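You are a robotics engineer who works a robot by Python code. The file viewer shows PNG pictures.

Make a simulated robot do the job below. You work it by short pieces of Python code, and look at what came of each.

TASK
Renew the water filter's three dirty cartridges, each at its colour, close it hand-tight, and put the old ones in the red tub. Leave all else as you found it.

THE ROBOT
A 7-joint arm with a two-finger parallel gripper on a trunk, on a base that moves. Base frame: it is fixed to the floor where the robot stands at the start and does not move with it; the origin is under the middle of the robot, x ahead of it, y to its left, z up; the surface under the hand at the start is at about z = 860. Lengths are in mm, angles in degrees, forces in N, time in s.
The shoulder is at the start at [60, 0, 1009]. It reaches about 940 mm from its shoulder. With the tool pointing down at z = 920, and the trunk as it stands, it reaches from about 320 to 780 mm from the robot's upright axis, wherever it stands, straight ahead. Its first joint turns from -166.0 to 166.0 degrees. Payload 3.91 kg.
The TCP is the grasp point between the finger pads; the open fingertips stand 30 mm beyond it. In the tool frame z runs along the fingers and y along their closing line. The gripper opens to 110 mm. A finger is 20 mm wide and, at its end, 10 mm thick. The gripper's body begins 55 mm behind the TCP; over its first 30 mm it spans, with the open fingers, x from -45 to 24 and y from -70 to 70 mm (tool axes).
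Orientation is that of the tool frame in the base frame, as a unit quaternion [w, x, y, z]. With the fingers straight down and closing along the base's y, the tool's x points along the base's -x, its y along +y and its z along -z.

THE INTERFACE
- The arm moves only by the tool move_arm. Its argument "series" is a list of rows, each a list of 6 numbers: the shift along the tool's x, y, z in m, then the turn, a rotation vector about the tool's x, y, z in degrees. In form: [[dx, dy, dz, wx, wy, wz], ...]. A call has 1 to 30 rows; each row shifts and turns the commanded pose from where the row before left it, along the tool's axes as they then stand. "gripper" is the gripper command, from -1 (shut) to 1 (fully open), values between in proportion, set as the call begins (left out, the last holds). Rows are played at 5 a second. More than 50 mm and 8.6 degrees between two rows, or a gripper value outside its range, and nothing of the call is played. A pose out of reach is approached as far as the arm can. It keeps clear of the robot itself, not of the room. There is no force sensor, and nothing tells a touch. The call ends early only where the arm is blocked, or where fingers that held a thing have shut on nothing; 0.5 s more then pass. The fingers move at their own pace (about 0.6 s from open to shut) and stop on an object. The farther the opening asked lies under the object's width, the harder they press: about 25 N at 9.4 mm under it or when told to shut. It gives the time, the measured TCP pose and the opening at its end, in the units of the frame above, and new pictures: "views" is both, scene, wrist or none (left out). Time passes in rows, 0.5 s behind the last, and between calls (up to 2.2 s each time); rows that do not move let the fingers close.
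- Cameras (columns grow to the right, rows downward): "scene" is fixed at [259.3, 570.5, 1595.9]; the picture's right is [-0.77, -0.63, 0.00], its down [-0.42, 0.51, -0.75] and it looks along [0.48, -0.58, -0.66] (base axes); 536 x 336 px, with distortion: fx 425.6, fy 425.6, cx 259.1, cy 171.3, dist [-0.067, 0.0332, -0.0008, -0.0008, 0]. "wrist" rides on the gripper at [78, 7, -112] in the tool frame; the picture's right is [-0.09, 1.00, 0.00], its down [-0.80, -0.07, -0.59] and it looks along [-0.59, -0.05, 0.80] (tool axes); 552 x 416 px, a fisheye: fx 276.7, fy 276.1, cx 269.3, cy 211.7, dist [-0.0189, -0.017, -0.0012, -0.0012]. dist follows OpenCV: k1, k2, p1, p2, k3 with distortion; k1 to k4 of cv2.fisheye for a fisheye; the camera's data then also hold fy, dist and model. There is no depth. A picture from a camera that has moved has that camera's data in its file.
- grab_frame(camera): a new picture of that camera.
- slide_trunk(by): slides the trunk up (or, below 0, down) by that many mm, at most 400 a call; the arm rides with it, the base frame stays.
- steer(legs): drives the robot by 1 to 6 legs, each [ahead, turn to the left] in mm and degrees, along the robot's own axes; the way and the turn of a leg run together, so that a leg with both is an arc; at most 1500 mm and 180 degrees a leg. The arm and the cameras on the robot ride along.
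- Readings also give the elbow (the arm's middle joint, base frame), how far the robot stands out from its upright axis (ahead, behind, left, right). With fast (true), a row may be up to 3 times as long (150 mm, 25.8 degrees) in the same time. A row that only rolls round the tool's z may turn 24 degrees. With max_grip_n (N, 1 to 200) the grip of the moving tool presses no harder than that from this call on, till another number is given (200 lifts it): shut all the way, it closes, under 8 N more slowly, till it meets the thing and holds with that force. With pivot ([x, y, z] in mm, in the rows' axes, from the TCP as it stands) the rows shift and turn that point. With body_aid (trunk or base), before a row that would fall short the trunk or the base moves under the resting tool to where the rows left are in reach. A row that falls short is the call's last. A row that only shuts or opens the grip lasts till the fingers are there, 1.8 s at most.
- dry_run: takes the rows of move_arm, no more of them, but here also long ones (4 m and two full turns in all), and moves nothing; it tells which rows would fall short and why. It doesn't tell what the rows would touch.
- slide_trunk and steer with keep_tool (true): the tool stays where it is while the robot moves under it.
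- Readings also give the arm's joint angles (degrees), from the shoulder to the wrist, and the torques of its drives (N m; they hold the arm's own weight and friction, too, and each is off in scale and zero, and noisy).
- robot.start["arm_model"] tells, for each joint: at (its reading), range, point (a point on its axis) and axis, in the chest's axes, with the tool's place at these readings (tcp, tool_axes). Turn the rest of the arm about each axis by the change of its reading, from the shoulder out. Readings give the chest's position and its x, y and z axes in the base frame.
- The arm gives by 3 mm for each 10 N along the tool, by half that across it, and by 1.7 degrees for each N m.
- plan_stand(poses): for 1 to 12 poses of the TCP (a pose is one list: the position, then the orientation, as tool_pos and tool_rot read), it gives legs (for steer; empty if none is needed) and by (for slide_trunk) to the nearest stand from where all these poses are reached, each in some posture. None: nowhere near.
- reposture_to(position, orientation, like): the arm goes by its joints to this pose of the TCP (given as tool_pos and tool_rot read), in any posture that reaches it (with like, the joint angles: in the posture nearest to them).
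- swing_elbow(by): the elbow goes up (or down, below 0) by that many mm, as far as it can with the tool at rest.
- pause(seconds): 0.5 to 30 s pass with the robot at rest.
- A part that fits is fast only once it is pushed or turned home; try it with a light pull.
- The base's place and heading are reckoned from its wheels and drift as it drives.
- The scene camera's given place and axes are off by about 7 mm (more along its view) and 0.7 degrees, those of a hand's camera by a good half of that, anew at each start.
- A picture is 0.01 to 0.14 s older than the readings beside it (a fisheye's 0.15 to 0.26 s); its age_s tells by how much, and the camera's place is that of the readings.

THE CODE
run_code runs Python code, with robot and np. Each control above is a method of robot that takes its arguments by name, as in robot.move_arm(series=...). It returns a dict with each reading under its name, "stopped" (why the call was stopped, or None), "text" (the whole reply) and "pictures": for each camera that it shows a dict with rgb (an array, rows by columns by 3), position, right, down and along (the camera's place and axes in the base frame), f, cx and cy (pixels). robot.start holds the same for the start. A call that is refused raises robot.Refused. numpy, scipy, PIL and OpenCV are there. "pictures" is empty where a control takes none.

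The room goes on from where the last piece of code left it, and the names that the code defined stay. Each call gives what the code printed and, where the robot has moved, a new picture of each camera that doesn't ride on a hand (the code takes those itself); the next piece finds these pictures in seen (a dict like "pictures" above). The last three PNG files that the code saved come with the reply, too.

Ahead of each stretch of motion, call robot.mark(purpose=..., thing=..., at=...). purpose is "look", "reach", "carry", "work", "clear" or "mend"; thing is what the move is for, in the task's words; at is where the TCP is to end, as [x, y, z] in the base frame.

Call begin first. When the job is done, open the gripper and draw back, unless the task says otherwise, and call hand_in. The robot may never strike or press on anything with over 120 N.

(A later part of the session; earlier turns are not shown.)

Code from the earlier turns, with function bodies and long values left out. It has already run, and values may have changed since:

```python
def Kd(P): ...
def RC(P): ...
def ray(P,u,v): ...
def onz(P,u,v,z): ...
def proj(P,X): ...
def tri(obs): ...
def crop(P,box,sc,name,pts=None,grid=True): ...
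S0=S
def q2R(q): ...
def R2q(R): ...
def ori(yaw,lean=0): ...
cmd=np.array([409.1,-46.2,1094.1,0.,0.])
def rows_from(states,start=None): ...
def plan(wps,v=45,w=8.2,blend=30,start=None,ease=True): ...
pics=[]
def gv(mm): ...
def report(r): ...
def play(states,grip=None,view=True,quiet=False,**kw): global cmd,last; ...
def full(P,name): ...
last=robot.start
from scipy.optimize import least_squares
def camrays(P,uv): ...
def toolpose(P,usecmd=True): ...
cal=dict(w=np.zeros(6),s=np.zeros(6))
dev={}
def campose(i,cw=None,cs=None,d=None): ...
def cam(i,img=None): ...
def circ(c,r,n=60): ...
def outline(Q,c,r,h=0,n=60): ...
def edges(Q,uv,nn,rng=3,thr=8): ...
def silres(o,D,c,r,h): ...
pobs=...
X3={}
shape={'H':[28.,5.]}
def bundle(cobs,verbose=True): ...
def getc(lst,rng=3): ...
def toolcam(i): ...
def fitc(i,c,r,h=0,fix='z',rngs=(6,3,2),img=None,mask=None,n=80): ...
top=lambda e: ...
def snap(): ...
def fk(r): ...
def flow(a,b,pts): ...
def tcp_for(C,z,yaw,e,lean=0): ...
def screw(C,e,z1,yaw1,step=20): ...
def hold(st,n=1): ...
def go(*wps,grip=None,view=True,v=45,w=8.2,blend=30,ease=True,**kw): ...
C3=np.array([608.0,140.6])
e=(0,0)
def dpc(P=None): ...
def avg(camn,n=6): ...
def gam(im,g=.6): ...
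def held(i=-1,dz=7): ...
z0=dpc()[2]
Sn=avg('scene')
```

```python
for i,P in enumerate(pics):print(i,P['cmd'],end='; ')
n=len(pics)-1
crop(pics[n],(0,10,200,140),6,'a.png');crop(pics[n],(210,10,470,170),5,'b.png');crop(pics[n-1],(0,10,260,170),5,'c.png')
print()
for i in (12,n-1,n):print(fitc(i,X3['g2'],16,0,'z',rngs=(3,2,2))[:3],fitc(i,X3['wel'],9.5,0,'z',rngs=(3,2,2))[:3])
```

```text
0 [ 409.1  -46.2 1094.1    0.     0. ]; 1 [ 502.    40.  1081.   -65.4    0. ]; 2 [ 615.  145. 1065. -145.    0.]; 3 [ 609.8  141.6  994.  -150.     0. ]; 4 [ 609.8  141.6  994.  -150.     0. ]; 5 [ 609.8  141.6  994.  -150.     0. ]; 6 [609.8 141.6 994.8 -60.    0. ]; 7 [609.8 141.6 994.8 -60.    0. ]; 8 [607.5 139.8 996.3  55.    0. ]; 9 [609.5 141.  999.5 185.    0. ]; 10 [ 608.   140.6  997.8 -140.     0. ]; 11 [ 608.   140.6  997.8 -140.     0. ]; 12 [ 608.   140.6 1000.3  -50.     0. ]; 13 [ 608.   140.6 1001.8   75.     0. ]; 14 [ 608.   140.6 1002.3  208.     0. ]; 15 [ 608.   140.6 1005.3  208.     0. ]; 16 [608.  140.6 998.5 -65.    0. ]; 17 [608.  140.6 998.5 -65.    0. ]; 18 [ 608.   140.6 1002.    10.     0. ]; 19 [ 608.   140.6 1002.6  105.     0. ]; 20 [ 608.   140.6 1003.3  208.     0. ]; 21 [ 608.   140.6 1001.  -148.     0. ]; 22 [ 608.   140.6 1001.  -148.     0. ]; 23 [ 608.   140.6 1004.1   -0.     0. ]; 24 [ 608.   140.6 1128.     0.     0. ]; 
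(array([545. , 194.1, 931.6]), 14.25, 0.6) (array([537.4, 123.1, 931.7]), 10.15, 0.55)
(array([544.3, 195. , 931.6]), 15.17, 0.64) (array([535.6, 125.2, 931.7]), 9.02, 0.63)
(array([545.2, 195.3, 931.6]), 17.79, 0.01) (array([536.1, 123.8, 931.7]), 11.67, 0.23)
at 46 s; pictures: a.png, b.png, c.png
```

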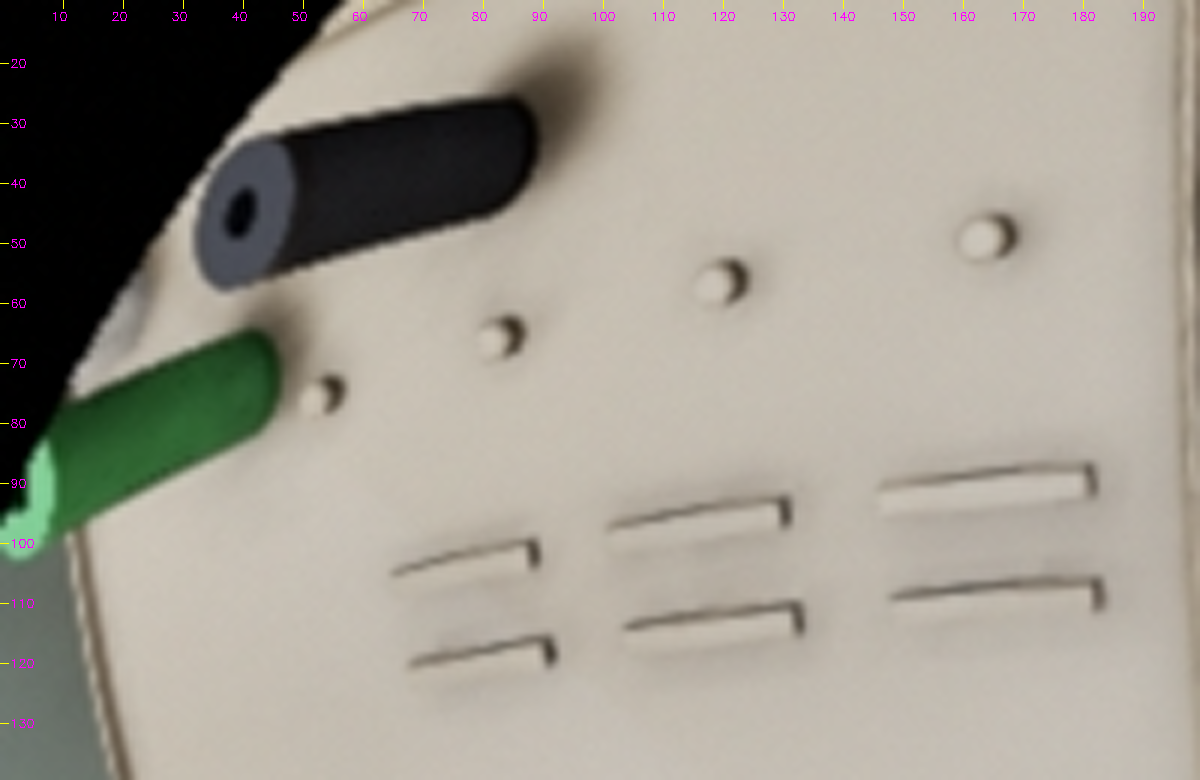

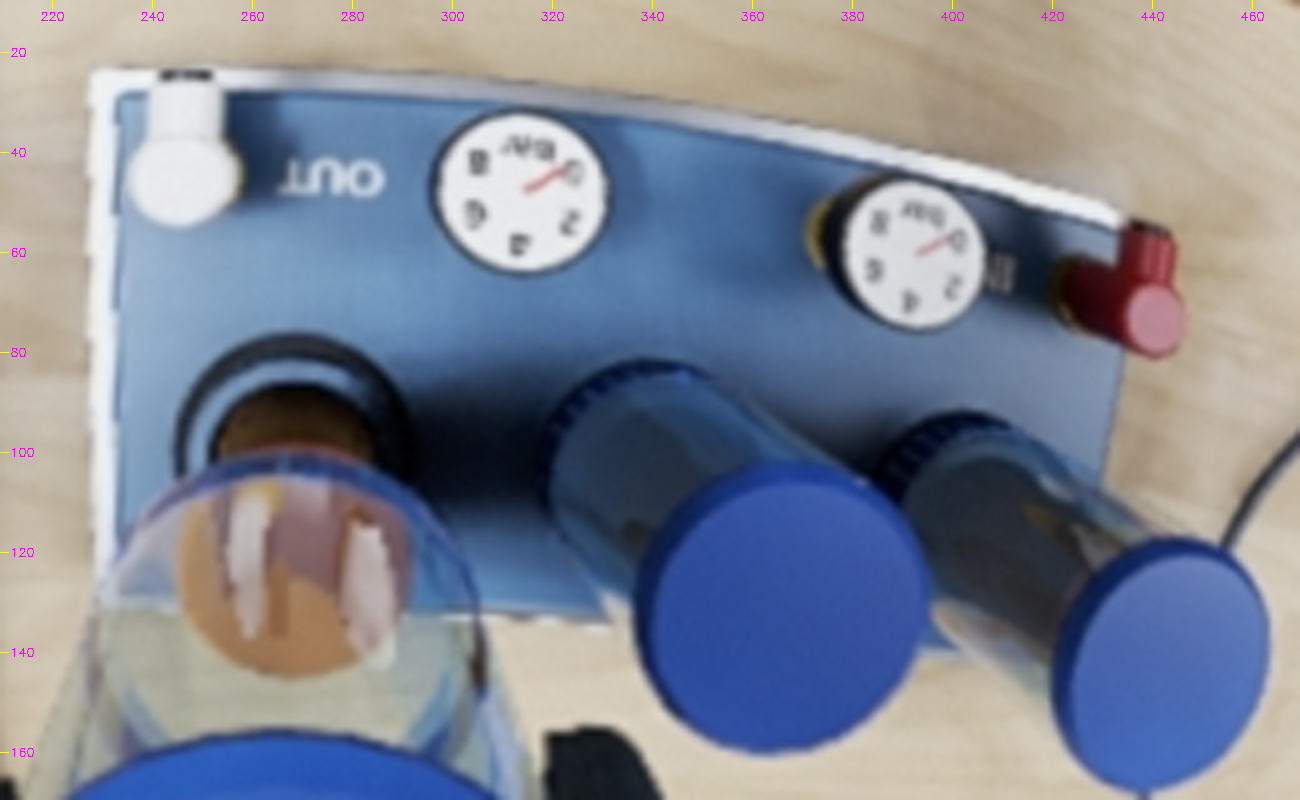

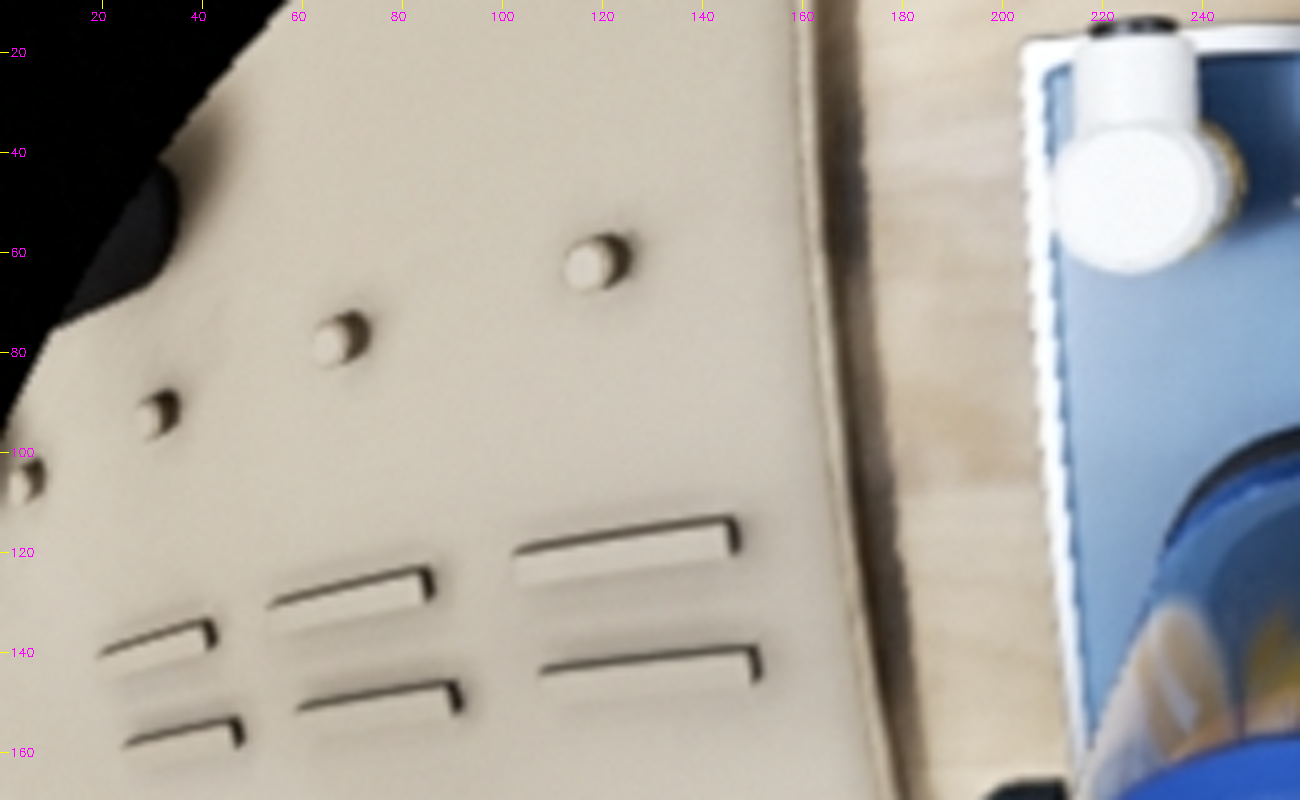

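```python
pobs=[o for o in pobs if o[1] not in (1,2) and o[0] not in ('fl1','fl2')]
pobs+=[('peg4',24,162.6,49.2),('peg3',24,118.2,56.9),('peg2',24,81.3,66.2),('cb',24,39.4,45),('g2',24,314,47.8),('g1',24,392.6,60.5),('red',24,440.2,73.3),('wel',24,245,45.3),
('peg4',23,117.3,63),('peg3',23,66,78.3),('peg2',23,29.8,93.3),('wel',23,226,49),('g2',23,338.3,50.5),('g1',23,451,73),('red',23,503.3,92.3),
('g2',5,168.5,201),('red',5,27.5,119.3),('g2',12,221.7,37.7),('wel',12,166,123),('peg4',12,138.3,187),('peg3',12,120.3,226),('cb',12,50,286.5),('cw',12,48.5,325.8),
('g2',13,372,183.3),('wel',13,356.5,93.5),('g2',18,354.3,64.5),('wel',18,240,45),('peg4',18,123.8,43.3)]
X3['H2']=np.array([619.5,230,1001.7]);X3['H1']=np.array([631,319,1001.7])
shape['H']=[29.6,1.8]
L=[('H2',5),('H2',11),('H2',12),('H2',17),('H2',22),('H2',24),('H1',24),('H1',23),('H2',23),('H1',0),('H3',5),('H1','s'),('H2','s'),('H3','s')]
def getc(lst,rng=3):
    out=[]
    for n,i in lst:
        Q=cam(i,S0);e=edges(Q,*outline(Q,X3[n],*shape[n[0]]),rng)
        if i!='s':e=e[top(e)|(e[:,0]>470)]
        if len(e)>5:out.append((n,i,e))
    return out
cobs=getc(L,4);bundle(cobs,False);cobs=getc(L,3);bundle(cobs,False);cobs=getc(L,2);bundle(cobs)
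for i in dev:print(i,np.round(dev[i],2).tolist())
```

```text
('peg4', 0, 316.3, 175) [-0.5  4.3  0.6]
('peg4', 's', 324.2, 238.6) [-1.8 -1.6  0.5]
('wel', 's', 290.6, 250.2) [-0.8 -2.4  0.5]
('red', 0, 508, 209.3) [ 0.7 -0.2 -0.9]
('peg4', 24, 162.6, 49.2) [-0.   4.1  2.9]
('g2', 24, 314, 47.8) [-1.2 -0.2  0.1]
('g1', 24, 392.6, 60.5) [-0.9 -0.3  0.3]
('wel', 24, 245, 45.3) [-0.5  2.   1.3]
('peg3', 23, 66, 78.3) [ 0.3 -5.8 -3.9]
('peg2', 23, 29.8, 93.3) [ 0.  -6.  -4.4]
('g2', 23, 338.3, 50.5) [ 0.  -1.7 -1.2]
('g1', 23, 451, 73) [0.6 1.3 0.3]
('red', 23, 503.3, 92.3) [0.8 3.5 1.3]
('g2', 5, 168.5, 201) [3.6 0.2 1.4]
('g2', 12, 221.7, 37.7) [ 5.3 -1.7 -0.3]
('peg4', 12, 138.3, 187) [-0.7 -0.5 -0.4]
('peg3', 12, 120.3, 226) [-6.9 -5.4 -4.1]
('cb', 12, 50, 286.5) [-8.5 -8.3 -6.7]
('cw', 12, 48.5, 325.8) [-9.7 -8.9 -6.7]
('g2', 13, 372, 183.3) [-0.8 -0.1  0.3]
('wel', 13, 356.5, 93.5) [ 3.   0.1 -1. ]
('g2', 18, 354.3, 64.5) [2.  2.1 0.6]
('wel', 18, 240, 45) [3.7 0.  0.4]
('peg4', 18, 123.8, 43.3) [ 2.1 -3.7 -1.6]
H2 5 60 0.21 0.26 | H2 11 56 -0.01 0.23 | H2 12 20 0.01 0.79 | H2 17 39 -0.06 0.18 | H2 22 59 0.04 0.20 | H2 24 59 0.17 0.27 | H1 24 60 -0.04 0.05 | H1 23 39 0.08 0.99 | H2 23 45 0.02 0.29 | H1 0 60 -0.01 0.45 | H3 5 40 -0.10 0.40 | H1 s 57 -0.17 0.22 | H2 s 57 -0.19 0.21 | H3 s 58 -0.02 0.19 | 
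cal [-3.82, 1.22, 1.23, 0.02, 0.36, 0.36] [0.5 0.3 2.4 0.1 0.1 0.1] [-8.39, 5.84, 6.89, -0.2, -0.22, -0.59] {'H': array([29.2,  1.8])}
H1 [ 630.4  318.4 1004.1] [0.6 0.7 2.5]
H2 [ 618.8  229.2 1004. ] [0.3 0.4 2.5]
H3 [ 607.1  140.2 1004. ] [0.3 0.3 2.5]
cb [ 450.3 -126.1  966.5] [0.9 1.  2.7]
cg [ 475.2 -235.3  966.5] [1.3 1.6 2.7]
cw [ 421.6 -295.8  966.5] [1.3 2.  2.7]
g1 [555.4 281.8 935.4] [0.7 0.9 2.7]
g2 [543.7 191.7 936.4] [0.4 0.4 2.6]
peg2 [ 502.5 -130.3  872.8] [1.  0.9 2.6]
peg3 [511.4 -61.  872.8] [0.9 0.8 2.6]
peg4 [527.2   7.3 872.8] [0.7 0.6 2.6]
red [565.1 352.6 931.9] [0.7 1.  2.6]
wel [538.2 121.2 937.4] [0.4 0.4 2.8]
0 [0.06, -0.38, 0.68, -0.07, -0.06, 0.2]
1 [-0.22, 0.36, 0.09, -0.03, -0.05, 0.18]
2 [-0.05, -0.29, 0.39, 0.01, 0.01, 0.17]
5 [-0.25, -0.58, 0.27, -0.04, 0.01, 0.09]
11 [0.14, 0.0, -0.14, -0.02, 0.0, -0.01]
12 [0.02, 0.35, -0.15, 0.07, 0.05, -0.22]
13 [0.09, -0.16, -0.12, -0.02, -0.01, -0.02]
17 [-0.69, 0.72, 0.45, 0.04, -0.02, 0.05]
18 [0.53, 0.71, 0.06, 0.05, -0.01, -0.08]
22 [-0.07, -0.16, -0.06, -0.01, 0.0, 0.0]
23 [1.75, -0.25, 0.42, -0.02, 0.01, -0.25]
24 [-1.52, -0.28, -1.46, -0.03, 0.04, 0.2]
at 46 s; pictures: none, as the robot has not moved
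```

```python
sig={}
def SG(i): return np.array(sig.get(i,[.5,.5,.5,.1,.1,.15]))
for i in (12,13,18,23):sig[i]=[.5,.5,.5,.1,.1,3]
sig[24]=[.6,.6,2,.1,.1,.15]
def bundle(cobs,verbose=True):
    names=sorted(set(o[0] for o in pobs)|set(o[0] for o in cobs));ids=sorted(set(o[1] for o in pobs+cobs)-{'s'});sh=sorted(set(o[0][0] for o in cobs))
    x0=np.r_[cal['w'],cal['s'],np.concatenate([X3[n] for n in names]),np.concatenate([dev.get(i,np.zeros(6)) for i in ids]),[v for k in sh for v in shape[k]]]
    pr=[camrays(S0 if o[1]=='s' else pics[o[1]],[o[2:4]])[0] for o in pobs]
    cr=[camrays(S0 if o[1]=='s' else pics[o[1]],o[2]) for o in cobs]
    def un(x):
        a=12+3*len(names);b=a+6*len(ids)
        return x[:6],x[6:12],dict(zip(names,x[12:a].reshape(-1,3))),dict(zip(ids,x[a:b].reshape(-1,6))),dict(zip(sh,x[b:].reshape(-1,2)))
    def rob(r,k=1.5): return np.sign(r)*k*np.sqrt(2*(np.sqrt(1+(r/k)**2)-1))
    def f(x,show=False):
        cw,cs,X,dv,s=un(x);C={i:campose(i,cw,cs,dv[i]) for i in ids};C['s']=campose('s',cw,cs)
        R=[cw[:3]/2.5,cw[3:]/.3,cs[:3]/6,cs[3:]/.5]+[d/SG(i) for i,d in dv.items()]+[[(s[k][1]-shape[k][1])/(1 if shape[k][1]>.5 else .01)] for k in sh]
        R.append([(X['cw'][2]-X['cb'][2])/.3,(X['cg'][2]-X['cb'][2])/.3,(X['peg4'][2]-X['peg3'][2])/.3,(X['peg2'][2]-X['peg3'][2])/.3])
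        if 'H1' in X:R.append(np.r_[(X['H1']+X['H3']-2*X['H2'])/.3,(X['H1'][2]-X['H3'][2])/.3])
        for o,r in zip(pobs,pr):
            p,M=C[o[1]];d=(X[o[0]]-p)@M;e=(d/np.linalg.norm(d)-r)*(425 if o[1]=='s' else 276);R.append(rob(e/.5))
            if show and np.linalg.norm(e)>.9:print(o,e)
        for o,r in zip(cobs,cr):
            p,M=C[o[1]];e=silres(p,r@M.T,X[o[0]],*s[o[0][0]])*(425 if o[1]=='s' else 276);R.append(rob(e/.4)*min(1,(10/len(e))**.5))
            if show:print(o[0],o[1],len(e),'%.2f %.2f'%(np.median(e),np.median(abs(e))),end=' | ')
        return np.concatenate(R)
    r=least_squares(f,x0);cw,cs,X,dv,s=un(r.x);cal['w']=cw;cal['s']=cs;X3.update(X);dev.update(dv)
    sd=un(np.sqrt(np.diag(np.linalg.pinv(r.jac.T@r.jac))))
    if verbose:
        f(r.x,True);print();print('cal',np.round(cw,2).tolist(),sd[0],np.round(cs,2).tolist(),s)
        for n in names:print(n,X[n],sd[2][n])
        for i in dv:print(i,np.round(dv[i],2).tolist())
    shape.update({k:list(v) for k,v in s.items()})
bundle([o for o in cobs if o[1] not in (12,23)],False);cobs=getc(L,3);bundle(cobs,False);cobs=getc(L,2);bundle(cobs)
```

```text
('g2', 0, 447.8, 206.3) [ 0.6  0.9 -0.4]
('peg4', 12, 138.3, 187) [0.1 1.1 0.2]
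('wel', 13, 356.5, 93.5) [ 0.5 -1.1 -0.7]
('wel', 18, 240, 45) [0.7 0.5 0.4]
H2 5 60 0.20 0.24 | H2 11 57 0.04 0.24 | H2 12 53 0.02 0.22 | H2 17 39 -0.00 0.13 | H2 22 59 0.03 0.20 | H2 24 58 0.00 0.21 | H1 24 60 -0.19 0.21 | H1 23 59 -0.12 0.90 | H2 23 50 0.04 0.27 | H1 0 60 0.02 0.74 | H3 5 39 0.04 0.33 | H1 s 57 -0.15 0.19 | H2 s 55 -0.15 0.19 | H3 s 58 -0.14 0.25 | 
cal [-2.67, 1.4, 1.47, -0.07, 0.28, 0.19] [0.5 0.3 2.4 0.1 0.1 0.2] [-9.51, 5.62, 8.53, 0.02, -0.34, -0.68] {'H': array([29.3,  1.7])}
H1 [ 631.2  319.2 1003.6] [0.6 0.8 2.5]
H2 [ 619.5  229.7 1003.4] [0.3 0.5 2.5]
H3 [ 607.9  140.5 1003.4] [0.3 0.3 2.5]
cb [ 450.3 -125.4  964. ] [0.9 0.8 2.5]
cg [ 475.2 -235.5  964. ] [1.2 1.3 2.6]
cw [ 421.2 -296.3  964. ] [1.2 1.6 2.6]
g1 [556.6 283.6 934.9] [0.6 0.9 2.7]
g2 [544.5 194.1 936.7] [0.4 0.4 2.6]
peg2 [ 502.4 -129.3  870.3] [0.9 0.9 2.6]
peg3 [511.4 -59.7 870.3] [0.7 0.7 2.6]
peg4 [520.7   9.7 870.3] [0.6 0.5 2.6]
red [565.8 353.4 931.3] [0.7 1.1 2.6]
wel [536.2 123.7 932.1] [0.4 0.4 2.7]
0 [0.32, 0.0, 0.25, -0.08, 0.03, -0.02]
5 [-0.36, -0.17, 0.13, -0.01, -0.04, 0.07]
11 [0.1, 0.18, -0.13, -0.02, 0.0, -0.01]
12 [-0.04, 0.27, -0.31, -0.04, -0.01, -3.84]
13 [-0.44, -0.59, 0.05, -0.03, 0.02, -2.92]
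17 [-0.07, 0.11, 0.41, 0.03, -0.01, 0.01]
18 [0.26, 0.26, -0.21, 0.0, -0.02, -4.17]
22 [-0.08, 0.16, -0.06, -0.01, -0.0, 0.01]
23 [0.7, -0.05, -0.01, -0.08, 0.03, -2.16]
24 [-0.47, -0.33, -2.83, 0.09, -0.03, -0.09]
at 46 s; pictures: none, as the robot has not moved
```

```python
def zat(Q,u,v,C,r,far=False):
    o,d=ray(Q,u,v);a=d[:2]@d[:2];b=d[:2]@(o[:2]-C[:2]);c=((o[:2]-C[:2])**2).sum()-r*r
    t=(-b+(1 if far else -1)*np.sqrt(max(0,b*b-a*c)))/a;return (o+t*d)[2]
Q=cam('s',Sn)
print('collar bottom',zat(Q,257.3,212.4,C3,30),'collar top',zat(Q,257.3,207,C3,30),'lid lower',zat(Q,258,171,C3,29.6))
print('seated collar bottom',zat(Q,256,260,C3,30),'lid lower',zat(Q,256.4,226,C3,29.6))
print('cap',zat(Q,256.5,228,C3,22),zat(Q,256.5,224,C3,22),zat(Q,256.5,216.3,C3,0),'boss',zat(Q,256.5,251.5,C3,19),zat(Q,256.5,259.5,C3,29))
print('cap dia',np.linalg.norm(onz(Q,245.7,217,992)-onz(Q,267.2,217,992)),'cart dia',np.linalg.norm(onz(Q,247.6,232,950)-onz(Q,265.1,232,950)))
print('floor',zat(Q,380.5,225.2,X3['cb'],19),zat(cam(24),89,32,X3['cb'],19),zat(cam(0),215,122.5,X3['cb'],19),zat(cam(0),149,152,X3['cg'],19))
print(fitc(0,X3['cg'],19,0,'z',rngs=(2,2))[:3],fitc(0,X3['cb'],19,0,'z',rngs=(2,2))[:3],fitc(0,X3['cb'],5.5,0,'z',rngs=(2,2))[:3])
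for z in (895,900,905):print('tub',[onz(Q,*p,z) for p in [(234.5,112),(272,92),(311.2,112),(274,135)]],onz(cam(24),58,227,z),onz(cam(24),112,229,z))
print('tub bottom',[onz(Q,*p,861) for p in [(235.5,124),(310,124),(274,146)]])
print('tray',[onz(Q,*p,868) for p in [(232,192),(331,127),(446,189),(353,282)]])
print('board',[onz(Q,*p,861) for p in [(102.5,252),(244,166.5)]])
```

```text
collar bottom 1039.2546744384435 collar top 1053.3376324039273 lid lower 1138.6594384891782
seated collar bottom 898.0168559510139 lid lower 1001.8083489317843
cap 987.4929510655054 998.9202734526021 996.605043497036 boss 911.8247040578739 898.4064467234806
cap dia 41.9387016561881 cart dia 35.228535321791746
floor 866.2120077692119 866.8263956948992 867.0776551846045 864.1465279783904
(array([ 475.6, -235.1,  964. ]), 18.4, 0.27) (array([ 450. , -125.1,  964. ]), 18.2, 0.2) (array([ 450.4, -125.6,  964. ]), 5.73, 0.02)
tub [array([ 988.3, -223.9,  895. ]), array([ 970.2, -387.3,  895. ]), array([ 806.3, -367.5,  895. ]), array([ 823.8, -204.2,  895. ])] [ 776.7 -313.6  895. ] [ 791.2 -164.   895. ]
tub [array([ 983.1, -218.3,  900. ]), array([ 965.2, -380.5,  900. ]), array([ 802.4, -360.8,  900. ]), array([ 819.7, -198.7,  900. ])] [ 773.1 -306.8  900. ] [ 787.4 -159.5  900. ]
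tub [array([ 977.8, -212.6,  905. ]), array([ 960.1, -373.7,  905. ]), array([ 798.4, -354.2,  905. ]), array([ 815.7, -193.2,  905. ])] [ 769.5 -300.   905. ] [ 783.6 -154.9  905. ]
tub bottom [array([ 977.6, -214.1,  861. ]), array([ 799.3, -354.8,  861. ]), array([ 819.4, -199.4,  861. ])]
tray [array([783.2,  22.2, 868. ]), array([ 736.1, -372. ,  868. ]), array([ 364.5, -321.3,  868. ]), array([414.8,  68.4, 868. ])]
board [array([886.1, 338.4, 861. ]), array([828.4, -77.5, 861. ])]
at 46 s; pictures: none, as the robot has not moved
```

```python
def soft(st,start=None):
    # split the last row so that the move dies away and the picture is a settled one
    st=np.array(st,float);a=st[-2] if len(st)>1 else cmd;b=st[-1]
    return np.vstack([st[:-1],a+(b-a)*.8,a+(b-a)*.97,b])
def go(*wps,grip=None,view=True,v=45,w=8.2,blend=30,ease=True,**kw):
    st=plan(wps,v,w,blend,ease=ease)
    return play(soft(st) if view else st,grip,view,**kw)
PH={3:np.array([690,-112.]),2:np.array([702,-22.]),1:np.array([468,5.])}
robot.mark(purpose='carry',thing='filter housing of the green stage, to the tray',at=[*PH[3],953])
go([*PH[3],1075,0,0],[*PH[3],958,0,0],blend=45) if False else go([625,85,1128,0,0],[*PH[3],1060,0,0],[*PH[3],957,0,0],blend=45)
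print(dpc())
go([*PH[3],952.5,0,0],ease=False);print(dpc())
full(pics[-1],'b.png')
```

```text
t 49.2 cmd [ 690. -112.  957.    0.    0.] dp [-0.1 -0.1 -0.5] dr [0.11, 0.0, -0.23] w 58.4 j7 -1.4 tq [-0.79, -23.5, 1.3, -7.8, -0.04, -0.15, 0.04] 
[ 0.1 -0.4 -0.2]
t 49.9 cmd [ 690.  -112.   952.5    0.     0. ] dp [ 0.  -0.1  4. ] dr [0.0, -0.11, -0.23] w 58.4 j7 -1.4 tq [-0.65, -18.67, 0.97, -5.28, 0.01, 0.05, 0.07] 
[ 0.2 -0.5  4.3]
at 50 s; pictures: scene, b.png
```

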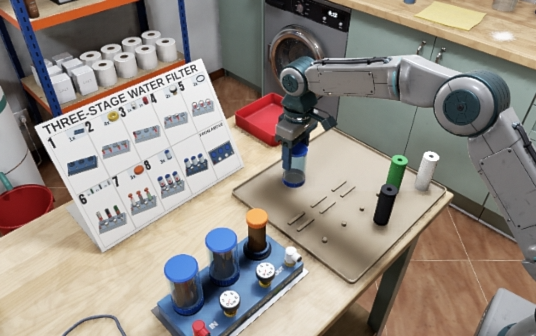

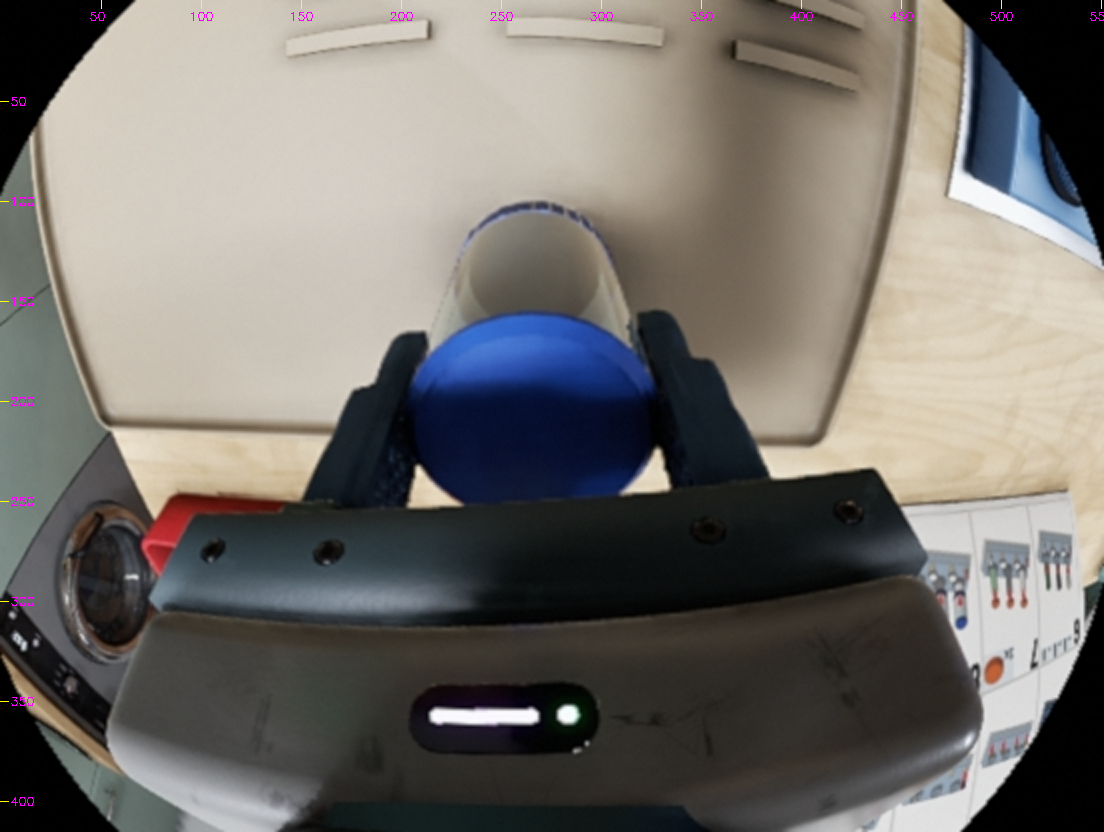

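```python
C={3:np.array([608,140.6]),2:np.array([619.6,229.8]),1:np.array([631.2,319.1])}
robot.mark(purpose='clear',thing='filter housing of the green stage',at=[*PH[3],1030])
play([[*PH[3],956.5,0,0]],grip=72,view=False)
robot.mark(purpose='reach',thing='filter housing of the black stage',at=[*C[2],994])
go([*PH[3],1070,-10,0],[*C[2],1075,-146,0],[*C[2],994,-146,0],w=18,blend=30)
print(dpc(),held(),last['joint angles'])
print(robot.dry_run(series=rows_from(screw(C[2],(0,0),997,221,23.5)))['text'])
full(pics[-1],'b.png')
```

```text
t 50.7 cmd [ 690.  -112.   956.5    0.     0. ] dp [ 0.4 -0.5  1.6] dr [0.11, 0.0, -0.23] w 72.4 j7 -1.5 tq [-0.71, -24.0, 1.6, -7.39, 0.02, -0.05, 0.06] 
Traceback (most recent call last):
  File "code28", line 6, in <module>
    go([*PH[3],1070,-10,0],[*C[2],1075,-146,0],[*C[2],994,-146,0],w=18,blend=30)
    ~~^^^^^^^^^^^^^^^^^^^^^^^^^^^^^^^^^^^^^^^^^^^^^^^^^^^^^^^^^^^^^^^^^^^^^^^^^^
  File "code27", line 8, in go
    return play(soft(st) if view else st,grip,view,**kw)
  File "code4", line 44, in play
    r=robot.move_arm(series=rows_from(ch),**k);cmd=ch[-1].copy();last=r;log.append((cmd.copy(),r))
Refused: row 4 steps farther than a row can; nothing moved
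at 51 s; pictures: scene
```

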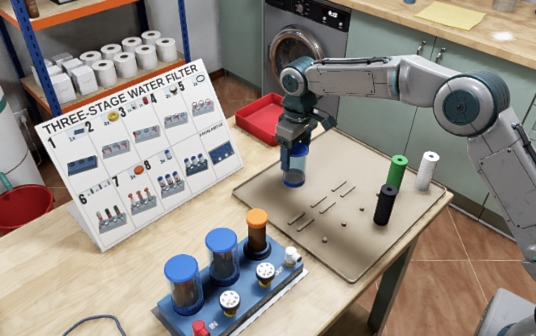

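```python
go([*PH[3],1070,-25,0],[*C[2],1075,-115,0],[*C[2],994,-146,0],w=8.4,blend=30)
print(dpc(),held(),last['joint angles'])
print(robot.dry_run(series=rows_from(screw(C[2],(0,0),997,221,23.5)))['text'])
full(pics[-1],'b.png')
```

```text
t 55.3 cmd [ 619.6  229.8  994.  -146.     0. ] dp [0.2 1.  0.2] dr [-0.14, 0.08, -0.17] w 72.4 j7 166.2 tq [-0.96, -21.42, -1.1, -8.07, 0.12, -0.05, 0.07] 
[0.7 1.  0.2] (array([ 619.2,  228.6, 1000.6]), array([-1.7,  1.1, -6.4])) [-25.8, 38.3, -5.8, 71.8, 3.7, 70.3, 166.2]
every row is in reach
at 55 s; pictures: scene, b.png
```

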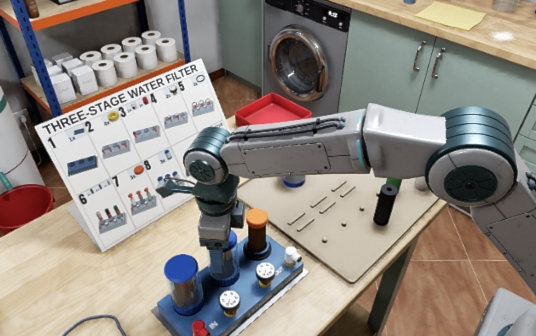

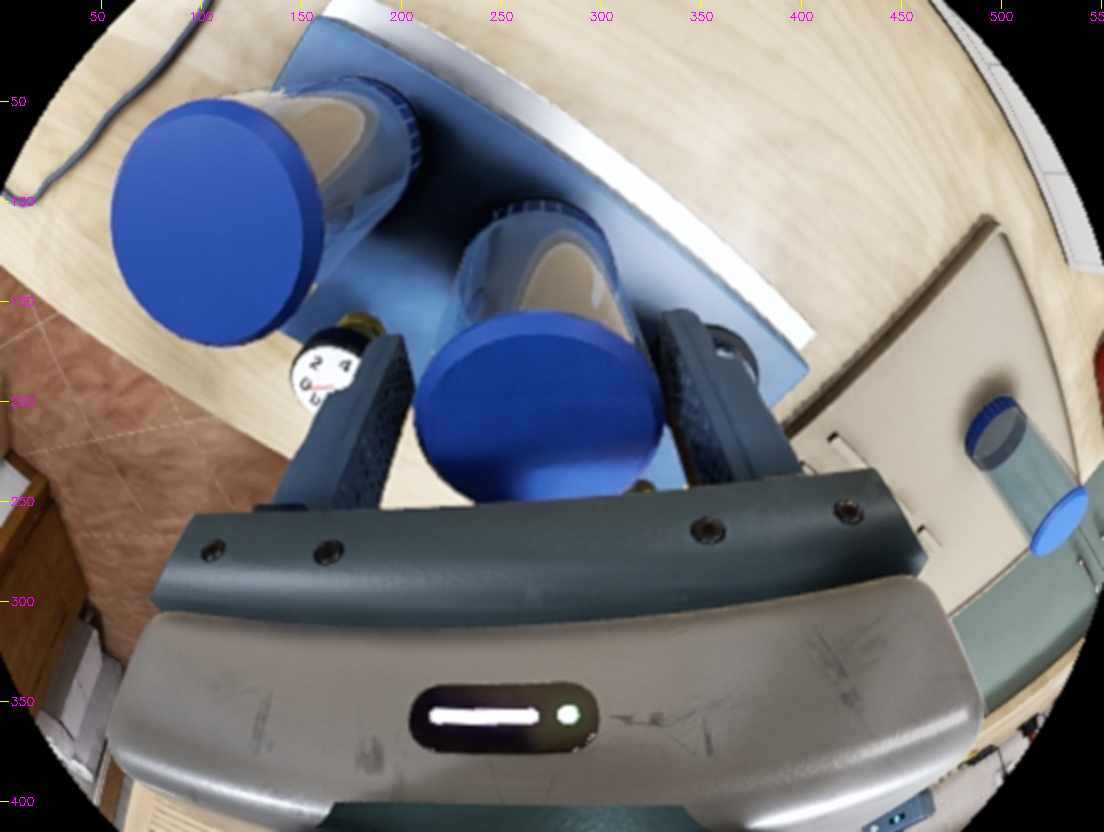

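```python
cmd[:3]+=[.4,1.0,.2]
def rebase(k=.6):
    d=dpc();cmd[:3]+=k*d;return d
def unscrew(Cc,ya,yb,strokes,z=994.):
    for s in strokes:
        zz=z+s*3.05
        if s>0:
            play([[*Cc,zz,cmd[3],0]],grip=69,view=False,quiet=True)
            r=play(screw(Cc,(0,0),zz,ya,23.5),quiet=True);print('off',rebase(.5))
            if r['stopped']:return
        play([[*Cc,zz,ya,0]],grip=0);print(held()[1])
        r=play(screw(Cc,(0,0),zz+3.05+(2 if s==2 else .3),yb,23.5));print(dpc(),held()[1],last['joint angles'])
        if r['stopped']:return
robot.mark(purpose='work',thing='unscrew the filter housing of the black stage',at=[*C[2],1005])
unscrew(C[2],-146,221,[0])
```

```text
t 56.1 cmd [ 619.6  229.8  994.  -146.     0. ] dp [ 0.   0.6 -0.3] dr [-0.14, 0.08, -0.17] w 58.3 j7 166.1 tq [-0.61, -21.68, -1.05, -6.61, -0.05, 0.07, 0.06] 
[-1.2 -0.2 -8. ]
t 60.1 cmd [619.6 229.8 997.3 221.    0. ] dp [1.  0.3 0.2] dr [-0.04, 0.11, 0.11] w 58.3 j7 -168.6 tq [0.43, -21.87, 6.86, -4.99, -0.01, 0.59, 0.07] 
[ 0.7  0.4 -0.2] [-1.2 -0.1 -8. ] [11.6, 55.8, 70.1, 72.0, -51.4, 84.6, -168.6]
at 60 s; pictures: scene
```

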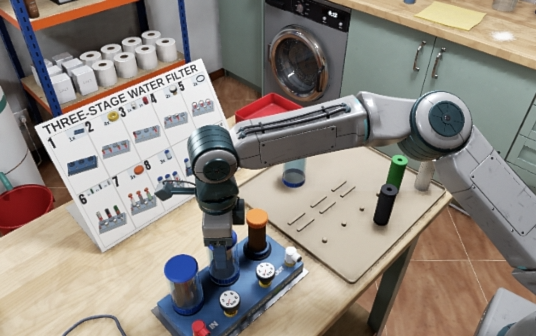

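```python
C[2]=np.array([619.9,230.1])
unscrew(C[2],-146,221,[1,2])
full(pics[-1],'b.png')
```

```text
off [ 0.9 -0.7  1.6]
t 65.6 cmd [ 619.9  230.1  997.  -146.     0. ] dp [-0.4  0.   1.4] dr [0.36, -0.01, -0.17] w 57.9 j7 166.1 tq [-0.49, -20.06, -1.17, -6.56, -0.09, 0.45, 0.02] 
[-0.9 -0.2 -7.2]
t 69.6 cmd [ 619.9  230.1 1000.4  221.     0. ] dp [-0.8 -0.5  1.5] dr [0.25, -0.03, 0.11] w 57.9 j7 -168.8 tq [-1.14, -19.61, 6.27, -3.5, 0.35, 0.08, 0.08] 
[-0.6 -0.5  1.1] [-0.8 -0.2 -7.4] [11.6, 55.6, 70.3, 71.8, -51.2, 84.8, -168.8]
off [-0.7  0.7 -0. ]
t 75.3 cmd [ 619.9  230.1 1000.1 -146.     0. ] dp [-1.2 -0.1 -0.3] dr [-0.11, -0.03, -0.28] w 58.7 j7 166.6 tq [-0.96, -21.11, -0.68, -8.08, 0.04, -0.1, 0.06] 
[-0.1 -0.2 -8.2]
t 79.4 cmd [ 619.9  230.1 1005.1  221.     0. ] dp [ 0.  -1.8 -0.4] dr [-0.11, -0.04, -0.04] w 58.4 j7 -169.1 tq [-0.91, -21.03, 6.68, -5.43, -0.03, 0.0, 0.06] 
[-0.  -1.7 -0.4] [-0.6 -0.2 -7.8] [11.6, 55.0, 69.9, 71.6, -50.6, 85.1, -169.1]
at 79 s; pictures: scene, b.png
```

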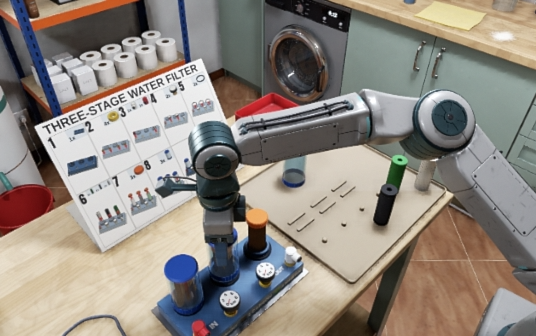

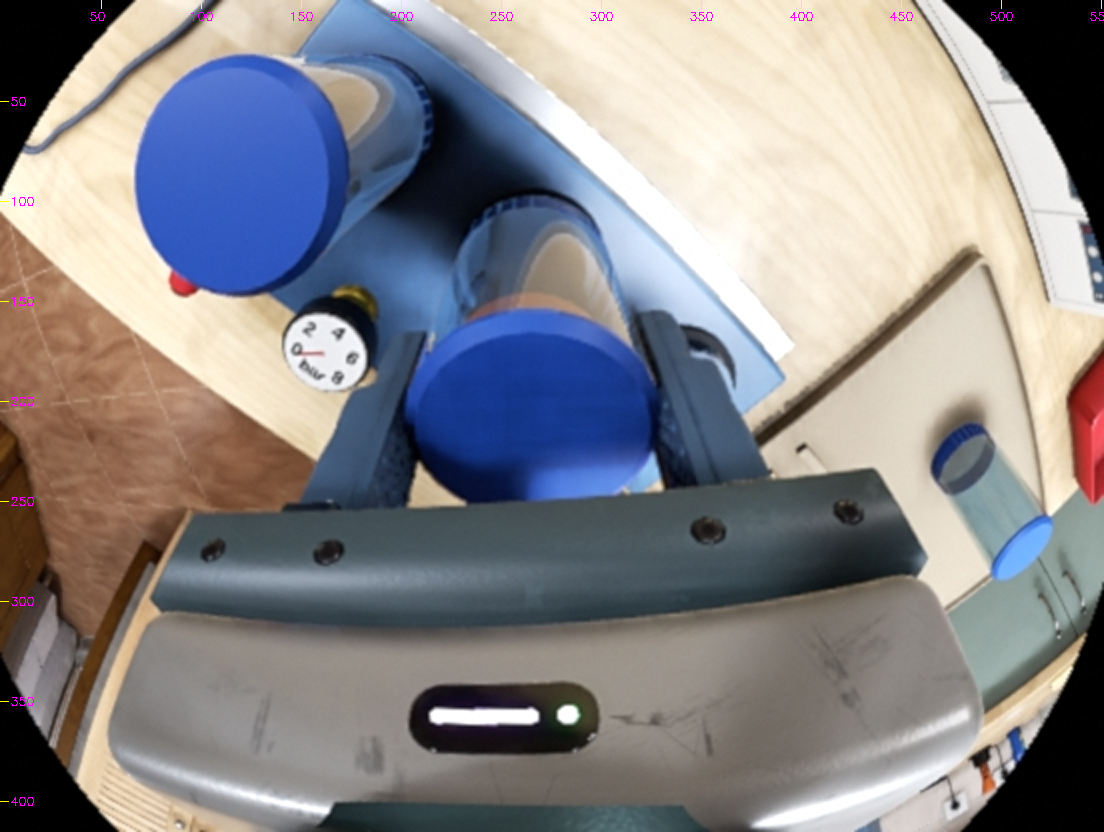

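```python
robot.mark(purpose='carry',thing='filter housing of the black stage, to the tray',at=[*PH[2],956.5])
go([*C[2],1010,221,0],ease=False,view=False)
if last['tool_pos'][2]>1007.7:
    go([*C[2],1030,221,0],[*C[2],1145,190,0],[*PH[2],1125,75,0],[*PH[2],956.5,40,0],w=8.4,blend=[5,35,60]);print(dpc(),held())
full(pics[-1],'b.png')
```

```text
t 79.9 cmd [ 619.9  230.1 1010.   221.     0. ] dp [-0.2 -1.2 -0.9] dr [-0.11, -0.04, -0.14] w 58.3 j7 -169.2 tq [-0.88, -21.79, 6.6, -5.59, 0.11, 0.05, 0.03] 
t 85.5 cmd [702.  -22.  956.5  40.    0. ] dp [-1.3 -0.7  1.7] dr [0.15, -0.07, -0.01] w 58.3 j7 -25.6 tq [-0.54, -20.87, 2.94, -5.59, 0.04, 0.13, 0.1] 
[-1.  -1.4  1.4] (array([702. , -22.7, 964.9]), array([-0.5, -0.2, -7.6]))
at 86 s; pictures: scene, b.png
```

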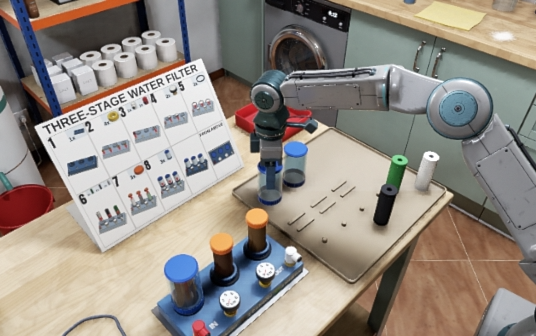

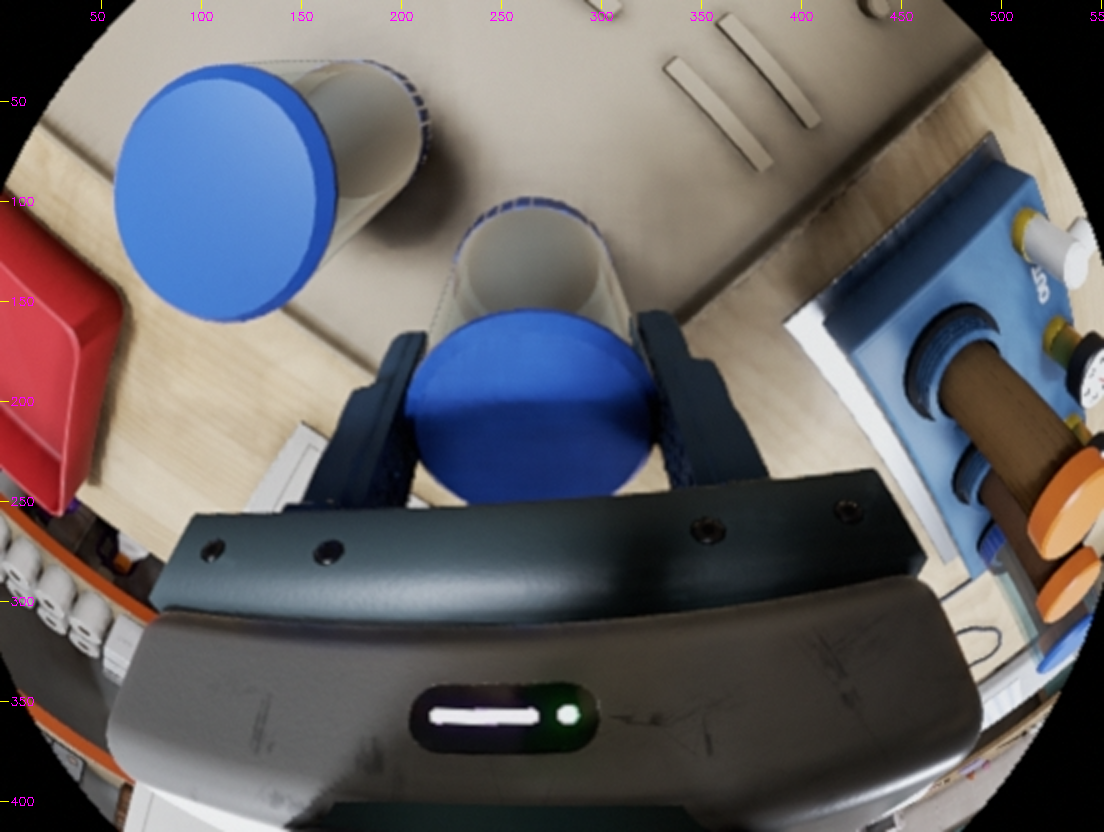

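```python
PH[2]=np.array([701.2,-23.])
robot.mark(purpose='clear',thing='filter housing of the black stage',at=[*PH[2],1066])
play([cmd.copy()],grip=72,view=False)
last=robot.slide_trunk(by=110);cmd[2]+=110;report(last)
robot.mark(purpose='reach',thing='filter housing of the white stage',at=[*C[1],994])
go([*C[1],1075,-110,0],[*C[1],994,-139,0],w=8.4,blend=30)
print(dpc(),held(),last['joint angles'],last['chest position'])
print(robot.dry_run(series=rows_from(np.vstack([screw(C[1],(0,0),997,226,23.5),[*C[1],1135,200,0]])))['text'])
full(pics[-1],'b.png')
```

```text
t 86.1 cmd [702.  -22.  956.5  40.    0. ] dp [-0.7 -0.3 -0.1] dr [0.25, -0.03, -0.12] w 72.4 j7 -25.5 tq [-0.99, -23.12, 3.31, -7.48, -0.1, 0.13, 0.04] 
t 88.0 cmd [ 702.   -22.  1066.5   40.     0. ] dp [-0.4 -1.2  0. ] dr [0.15, -0.07, -0.12] w 72.4 j7 -25.1 tq [-0.75, -23.83, 3.7, -7.34, 0.08, 0.11, 0.04] 
t 93.5 cmd [ 631.2  319.1  994.  -139.     0. ] dp [ 1.  -0.7  0.4] dr [-0.08, 0.21, -0.04] w 72.4 j7 167.8 tq [-1.18, -24.77, -0.48, -7.82, -0.05, -0.02, 0.09] 
[ 0.7 -0.9 -0. ] (array([ 631.8,  318.1, 1001.5]), array([-0.2,  0.4, -7.5])) [-29.4, 52.4, -0.5, 64.2, 0.6, 63.7, 167.8] [0.2, -0.4, 1120.1]
every row is in reach
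at 93 s; pictures: scene, b.png
```

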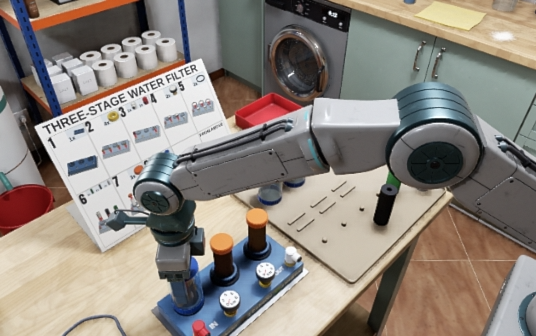

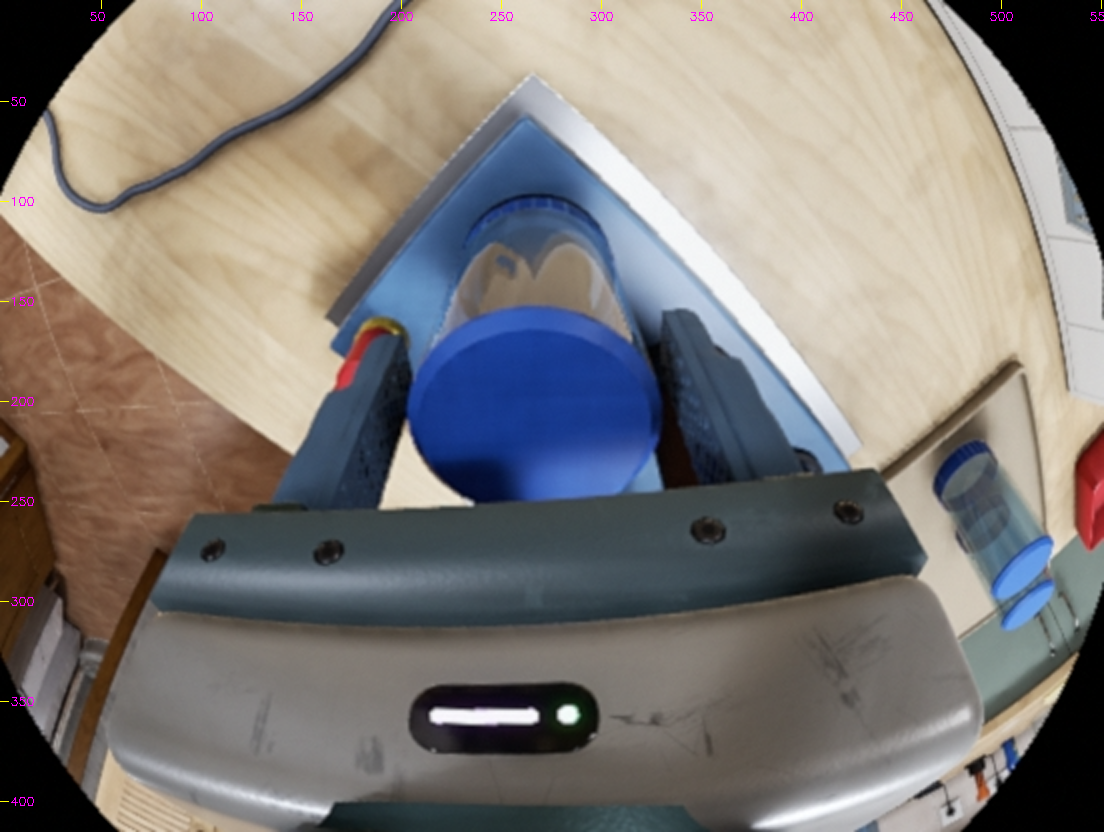

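```python
cmd[:2]+=[.6,-.7];C[1]=np.array([632,318.5])
robot.mark(purpose='work',thing='unscrew the filter housing of the white stage',at=[*C[1],1005])
unscrew(C[1],-139,225,[0,1,2])
full(pics[-1],'b.png')
```

```text
t 94.4 cmd [ 632.   318.5  994.  -139.     0. ] dp [0.5 0.  0.4] dr [-0.08, 0.21, -0.04] w 58.3 j7 167.8 tq [-0.92, -24.84, -0.32, -7.4, 0.1, -0.54, 0.11] 
[ 0.  -0.2 -7.9]
t 98.4 cmd [632.  318.5 997.3 225.    0. ] dp [-0.7  0.3  0.2] dr [0.02, 0.26, 0.03] w 58.3 j7 -167.9 tq [0.12, -24.09, 6.34, -5.01, -0.3, -0.1, 0.03] 
[-0.6  0.2 -0.1] [ 0.1 -0.2 -8. ] [-1.5, 67.5, 64.5, 64.0, -58.1, 79.2, -167.9]
off [-0.6  1.3  0.4]
t 103.9 cmd [ 632.   318.5  997.  -139.     0. ] dp [-0.5  2.1  1.4] dr [0.07, 0.15, -0.04] w 58.4 j7 167.4 tq [0.38, -24.19, -1.59, -7.08, -0.38, 0.42, 0.03] 
[-0.9 -0.1 -7.6]
t 107.9 cmd [ 632.   318.5 1000.4  225.     0. ] dp [0.  0.3 0.4] dr [-0.0, -0.0, 0.18] w 58.4 j7 -168.0 tq [1.53, -23.6, 5.57, -4.75, -0.37, 0.82, 0.09] 
[0.3 0.4 1.1] [-0.7 -0.1 -7.8] [-1.4, 67.5, 65.2, 63.8, -58.4, 79.7, -168.0]
off [ 0.1 -1.3 -1. ]
t 114.0 cmd [ 632.   318.5 1000.1 -139.     0. ] dp [-1.2 -0.9 -1.4] dr [0.07, 0.15, -0.04] w 58.4 j7 167.8 tq [0.29, -28.14, -1.61, -9.63, -0.33, -0.42, 0.04] 
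[ 0.5 -0.1 -8.3]
t 118.6 cmd [ 632.   318.5 1005.1  225.     0. ] dp [0.1 0.5 0.2] dr [-0.04, 0.11, -0.08] w 58.6 j7 -167.9 tq [-0.9, -24.53, 6.38, -4.96, 0.03, 0.06, 0.03] 
[0.1 0.2 0.4] [ 0.5 -0.  -8.5] [-1.5, 67.4, 65.5, 63.4, -58.3, 80.3, -167.9]
at 119 s; pictures: scene, b.png
```

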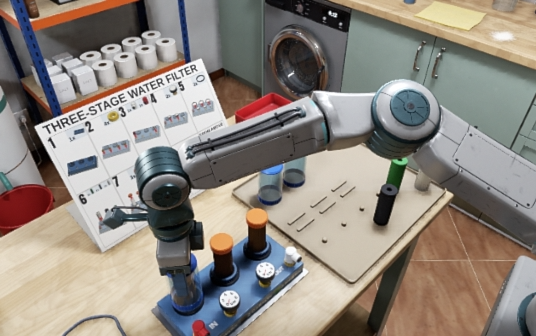

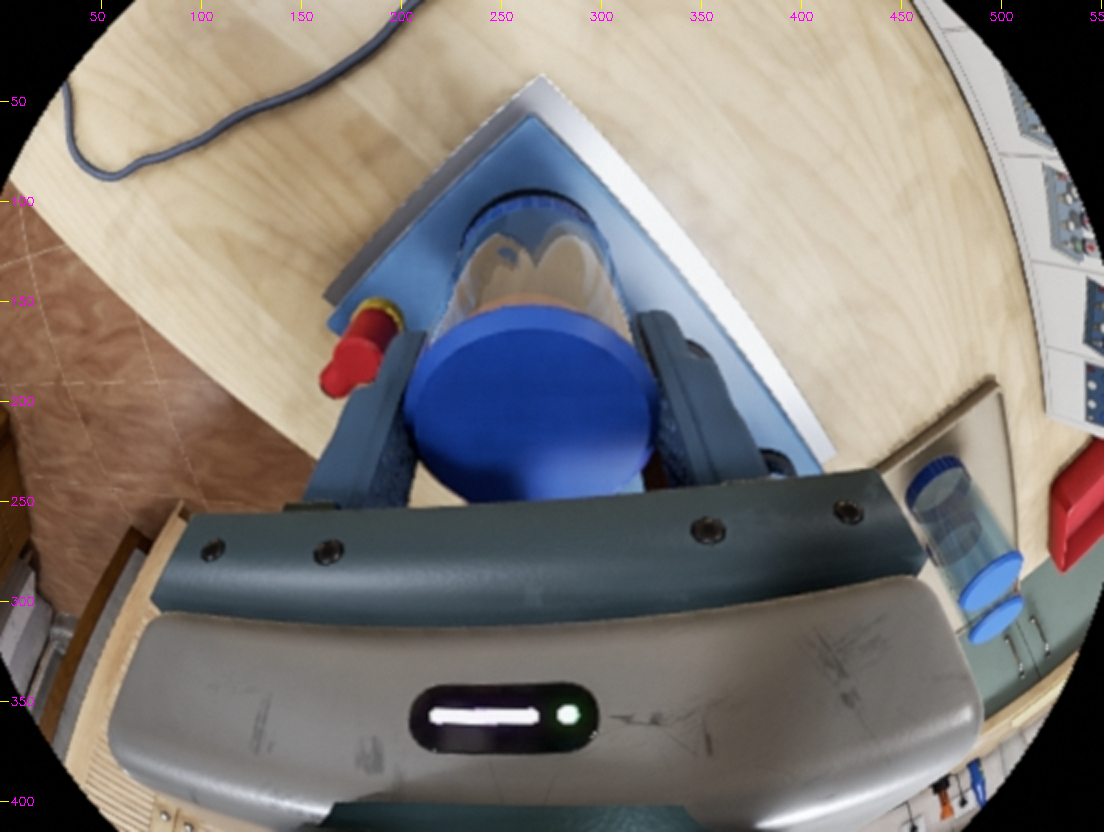

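```python
robot.mark(purpose='carry',thing='filter housing of the white stage, to the tray',at=[*PH[1],956])
go([*C[1],1028,225,0],[*C[1],1145,195,0],[*PH[1],1125,70,0],[*PH[1],956,35,0],w=8.4,blend=[5,35,60]);print(dpc(),held())
full(pics[-1],'b.png')
```

```text
t 124.4 cmd [468.   5. 956.  35.   0.] dp [-0.7  0.4  2.1] dr [-0.18, 0.18, 0.28] w 58.7 j7 -6.7 tq [-0.7, -11.86, 1.82, -3.82, 0.29, -0.01, 0.05] 
[-0.9  0.5  1.5] (array([467.5,   4.8, 965.9]), array([ 0.2, -0.4, -9. ]))
at 124 s; pictures: scene, b.png
```

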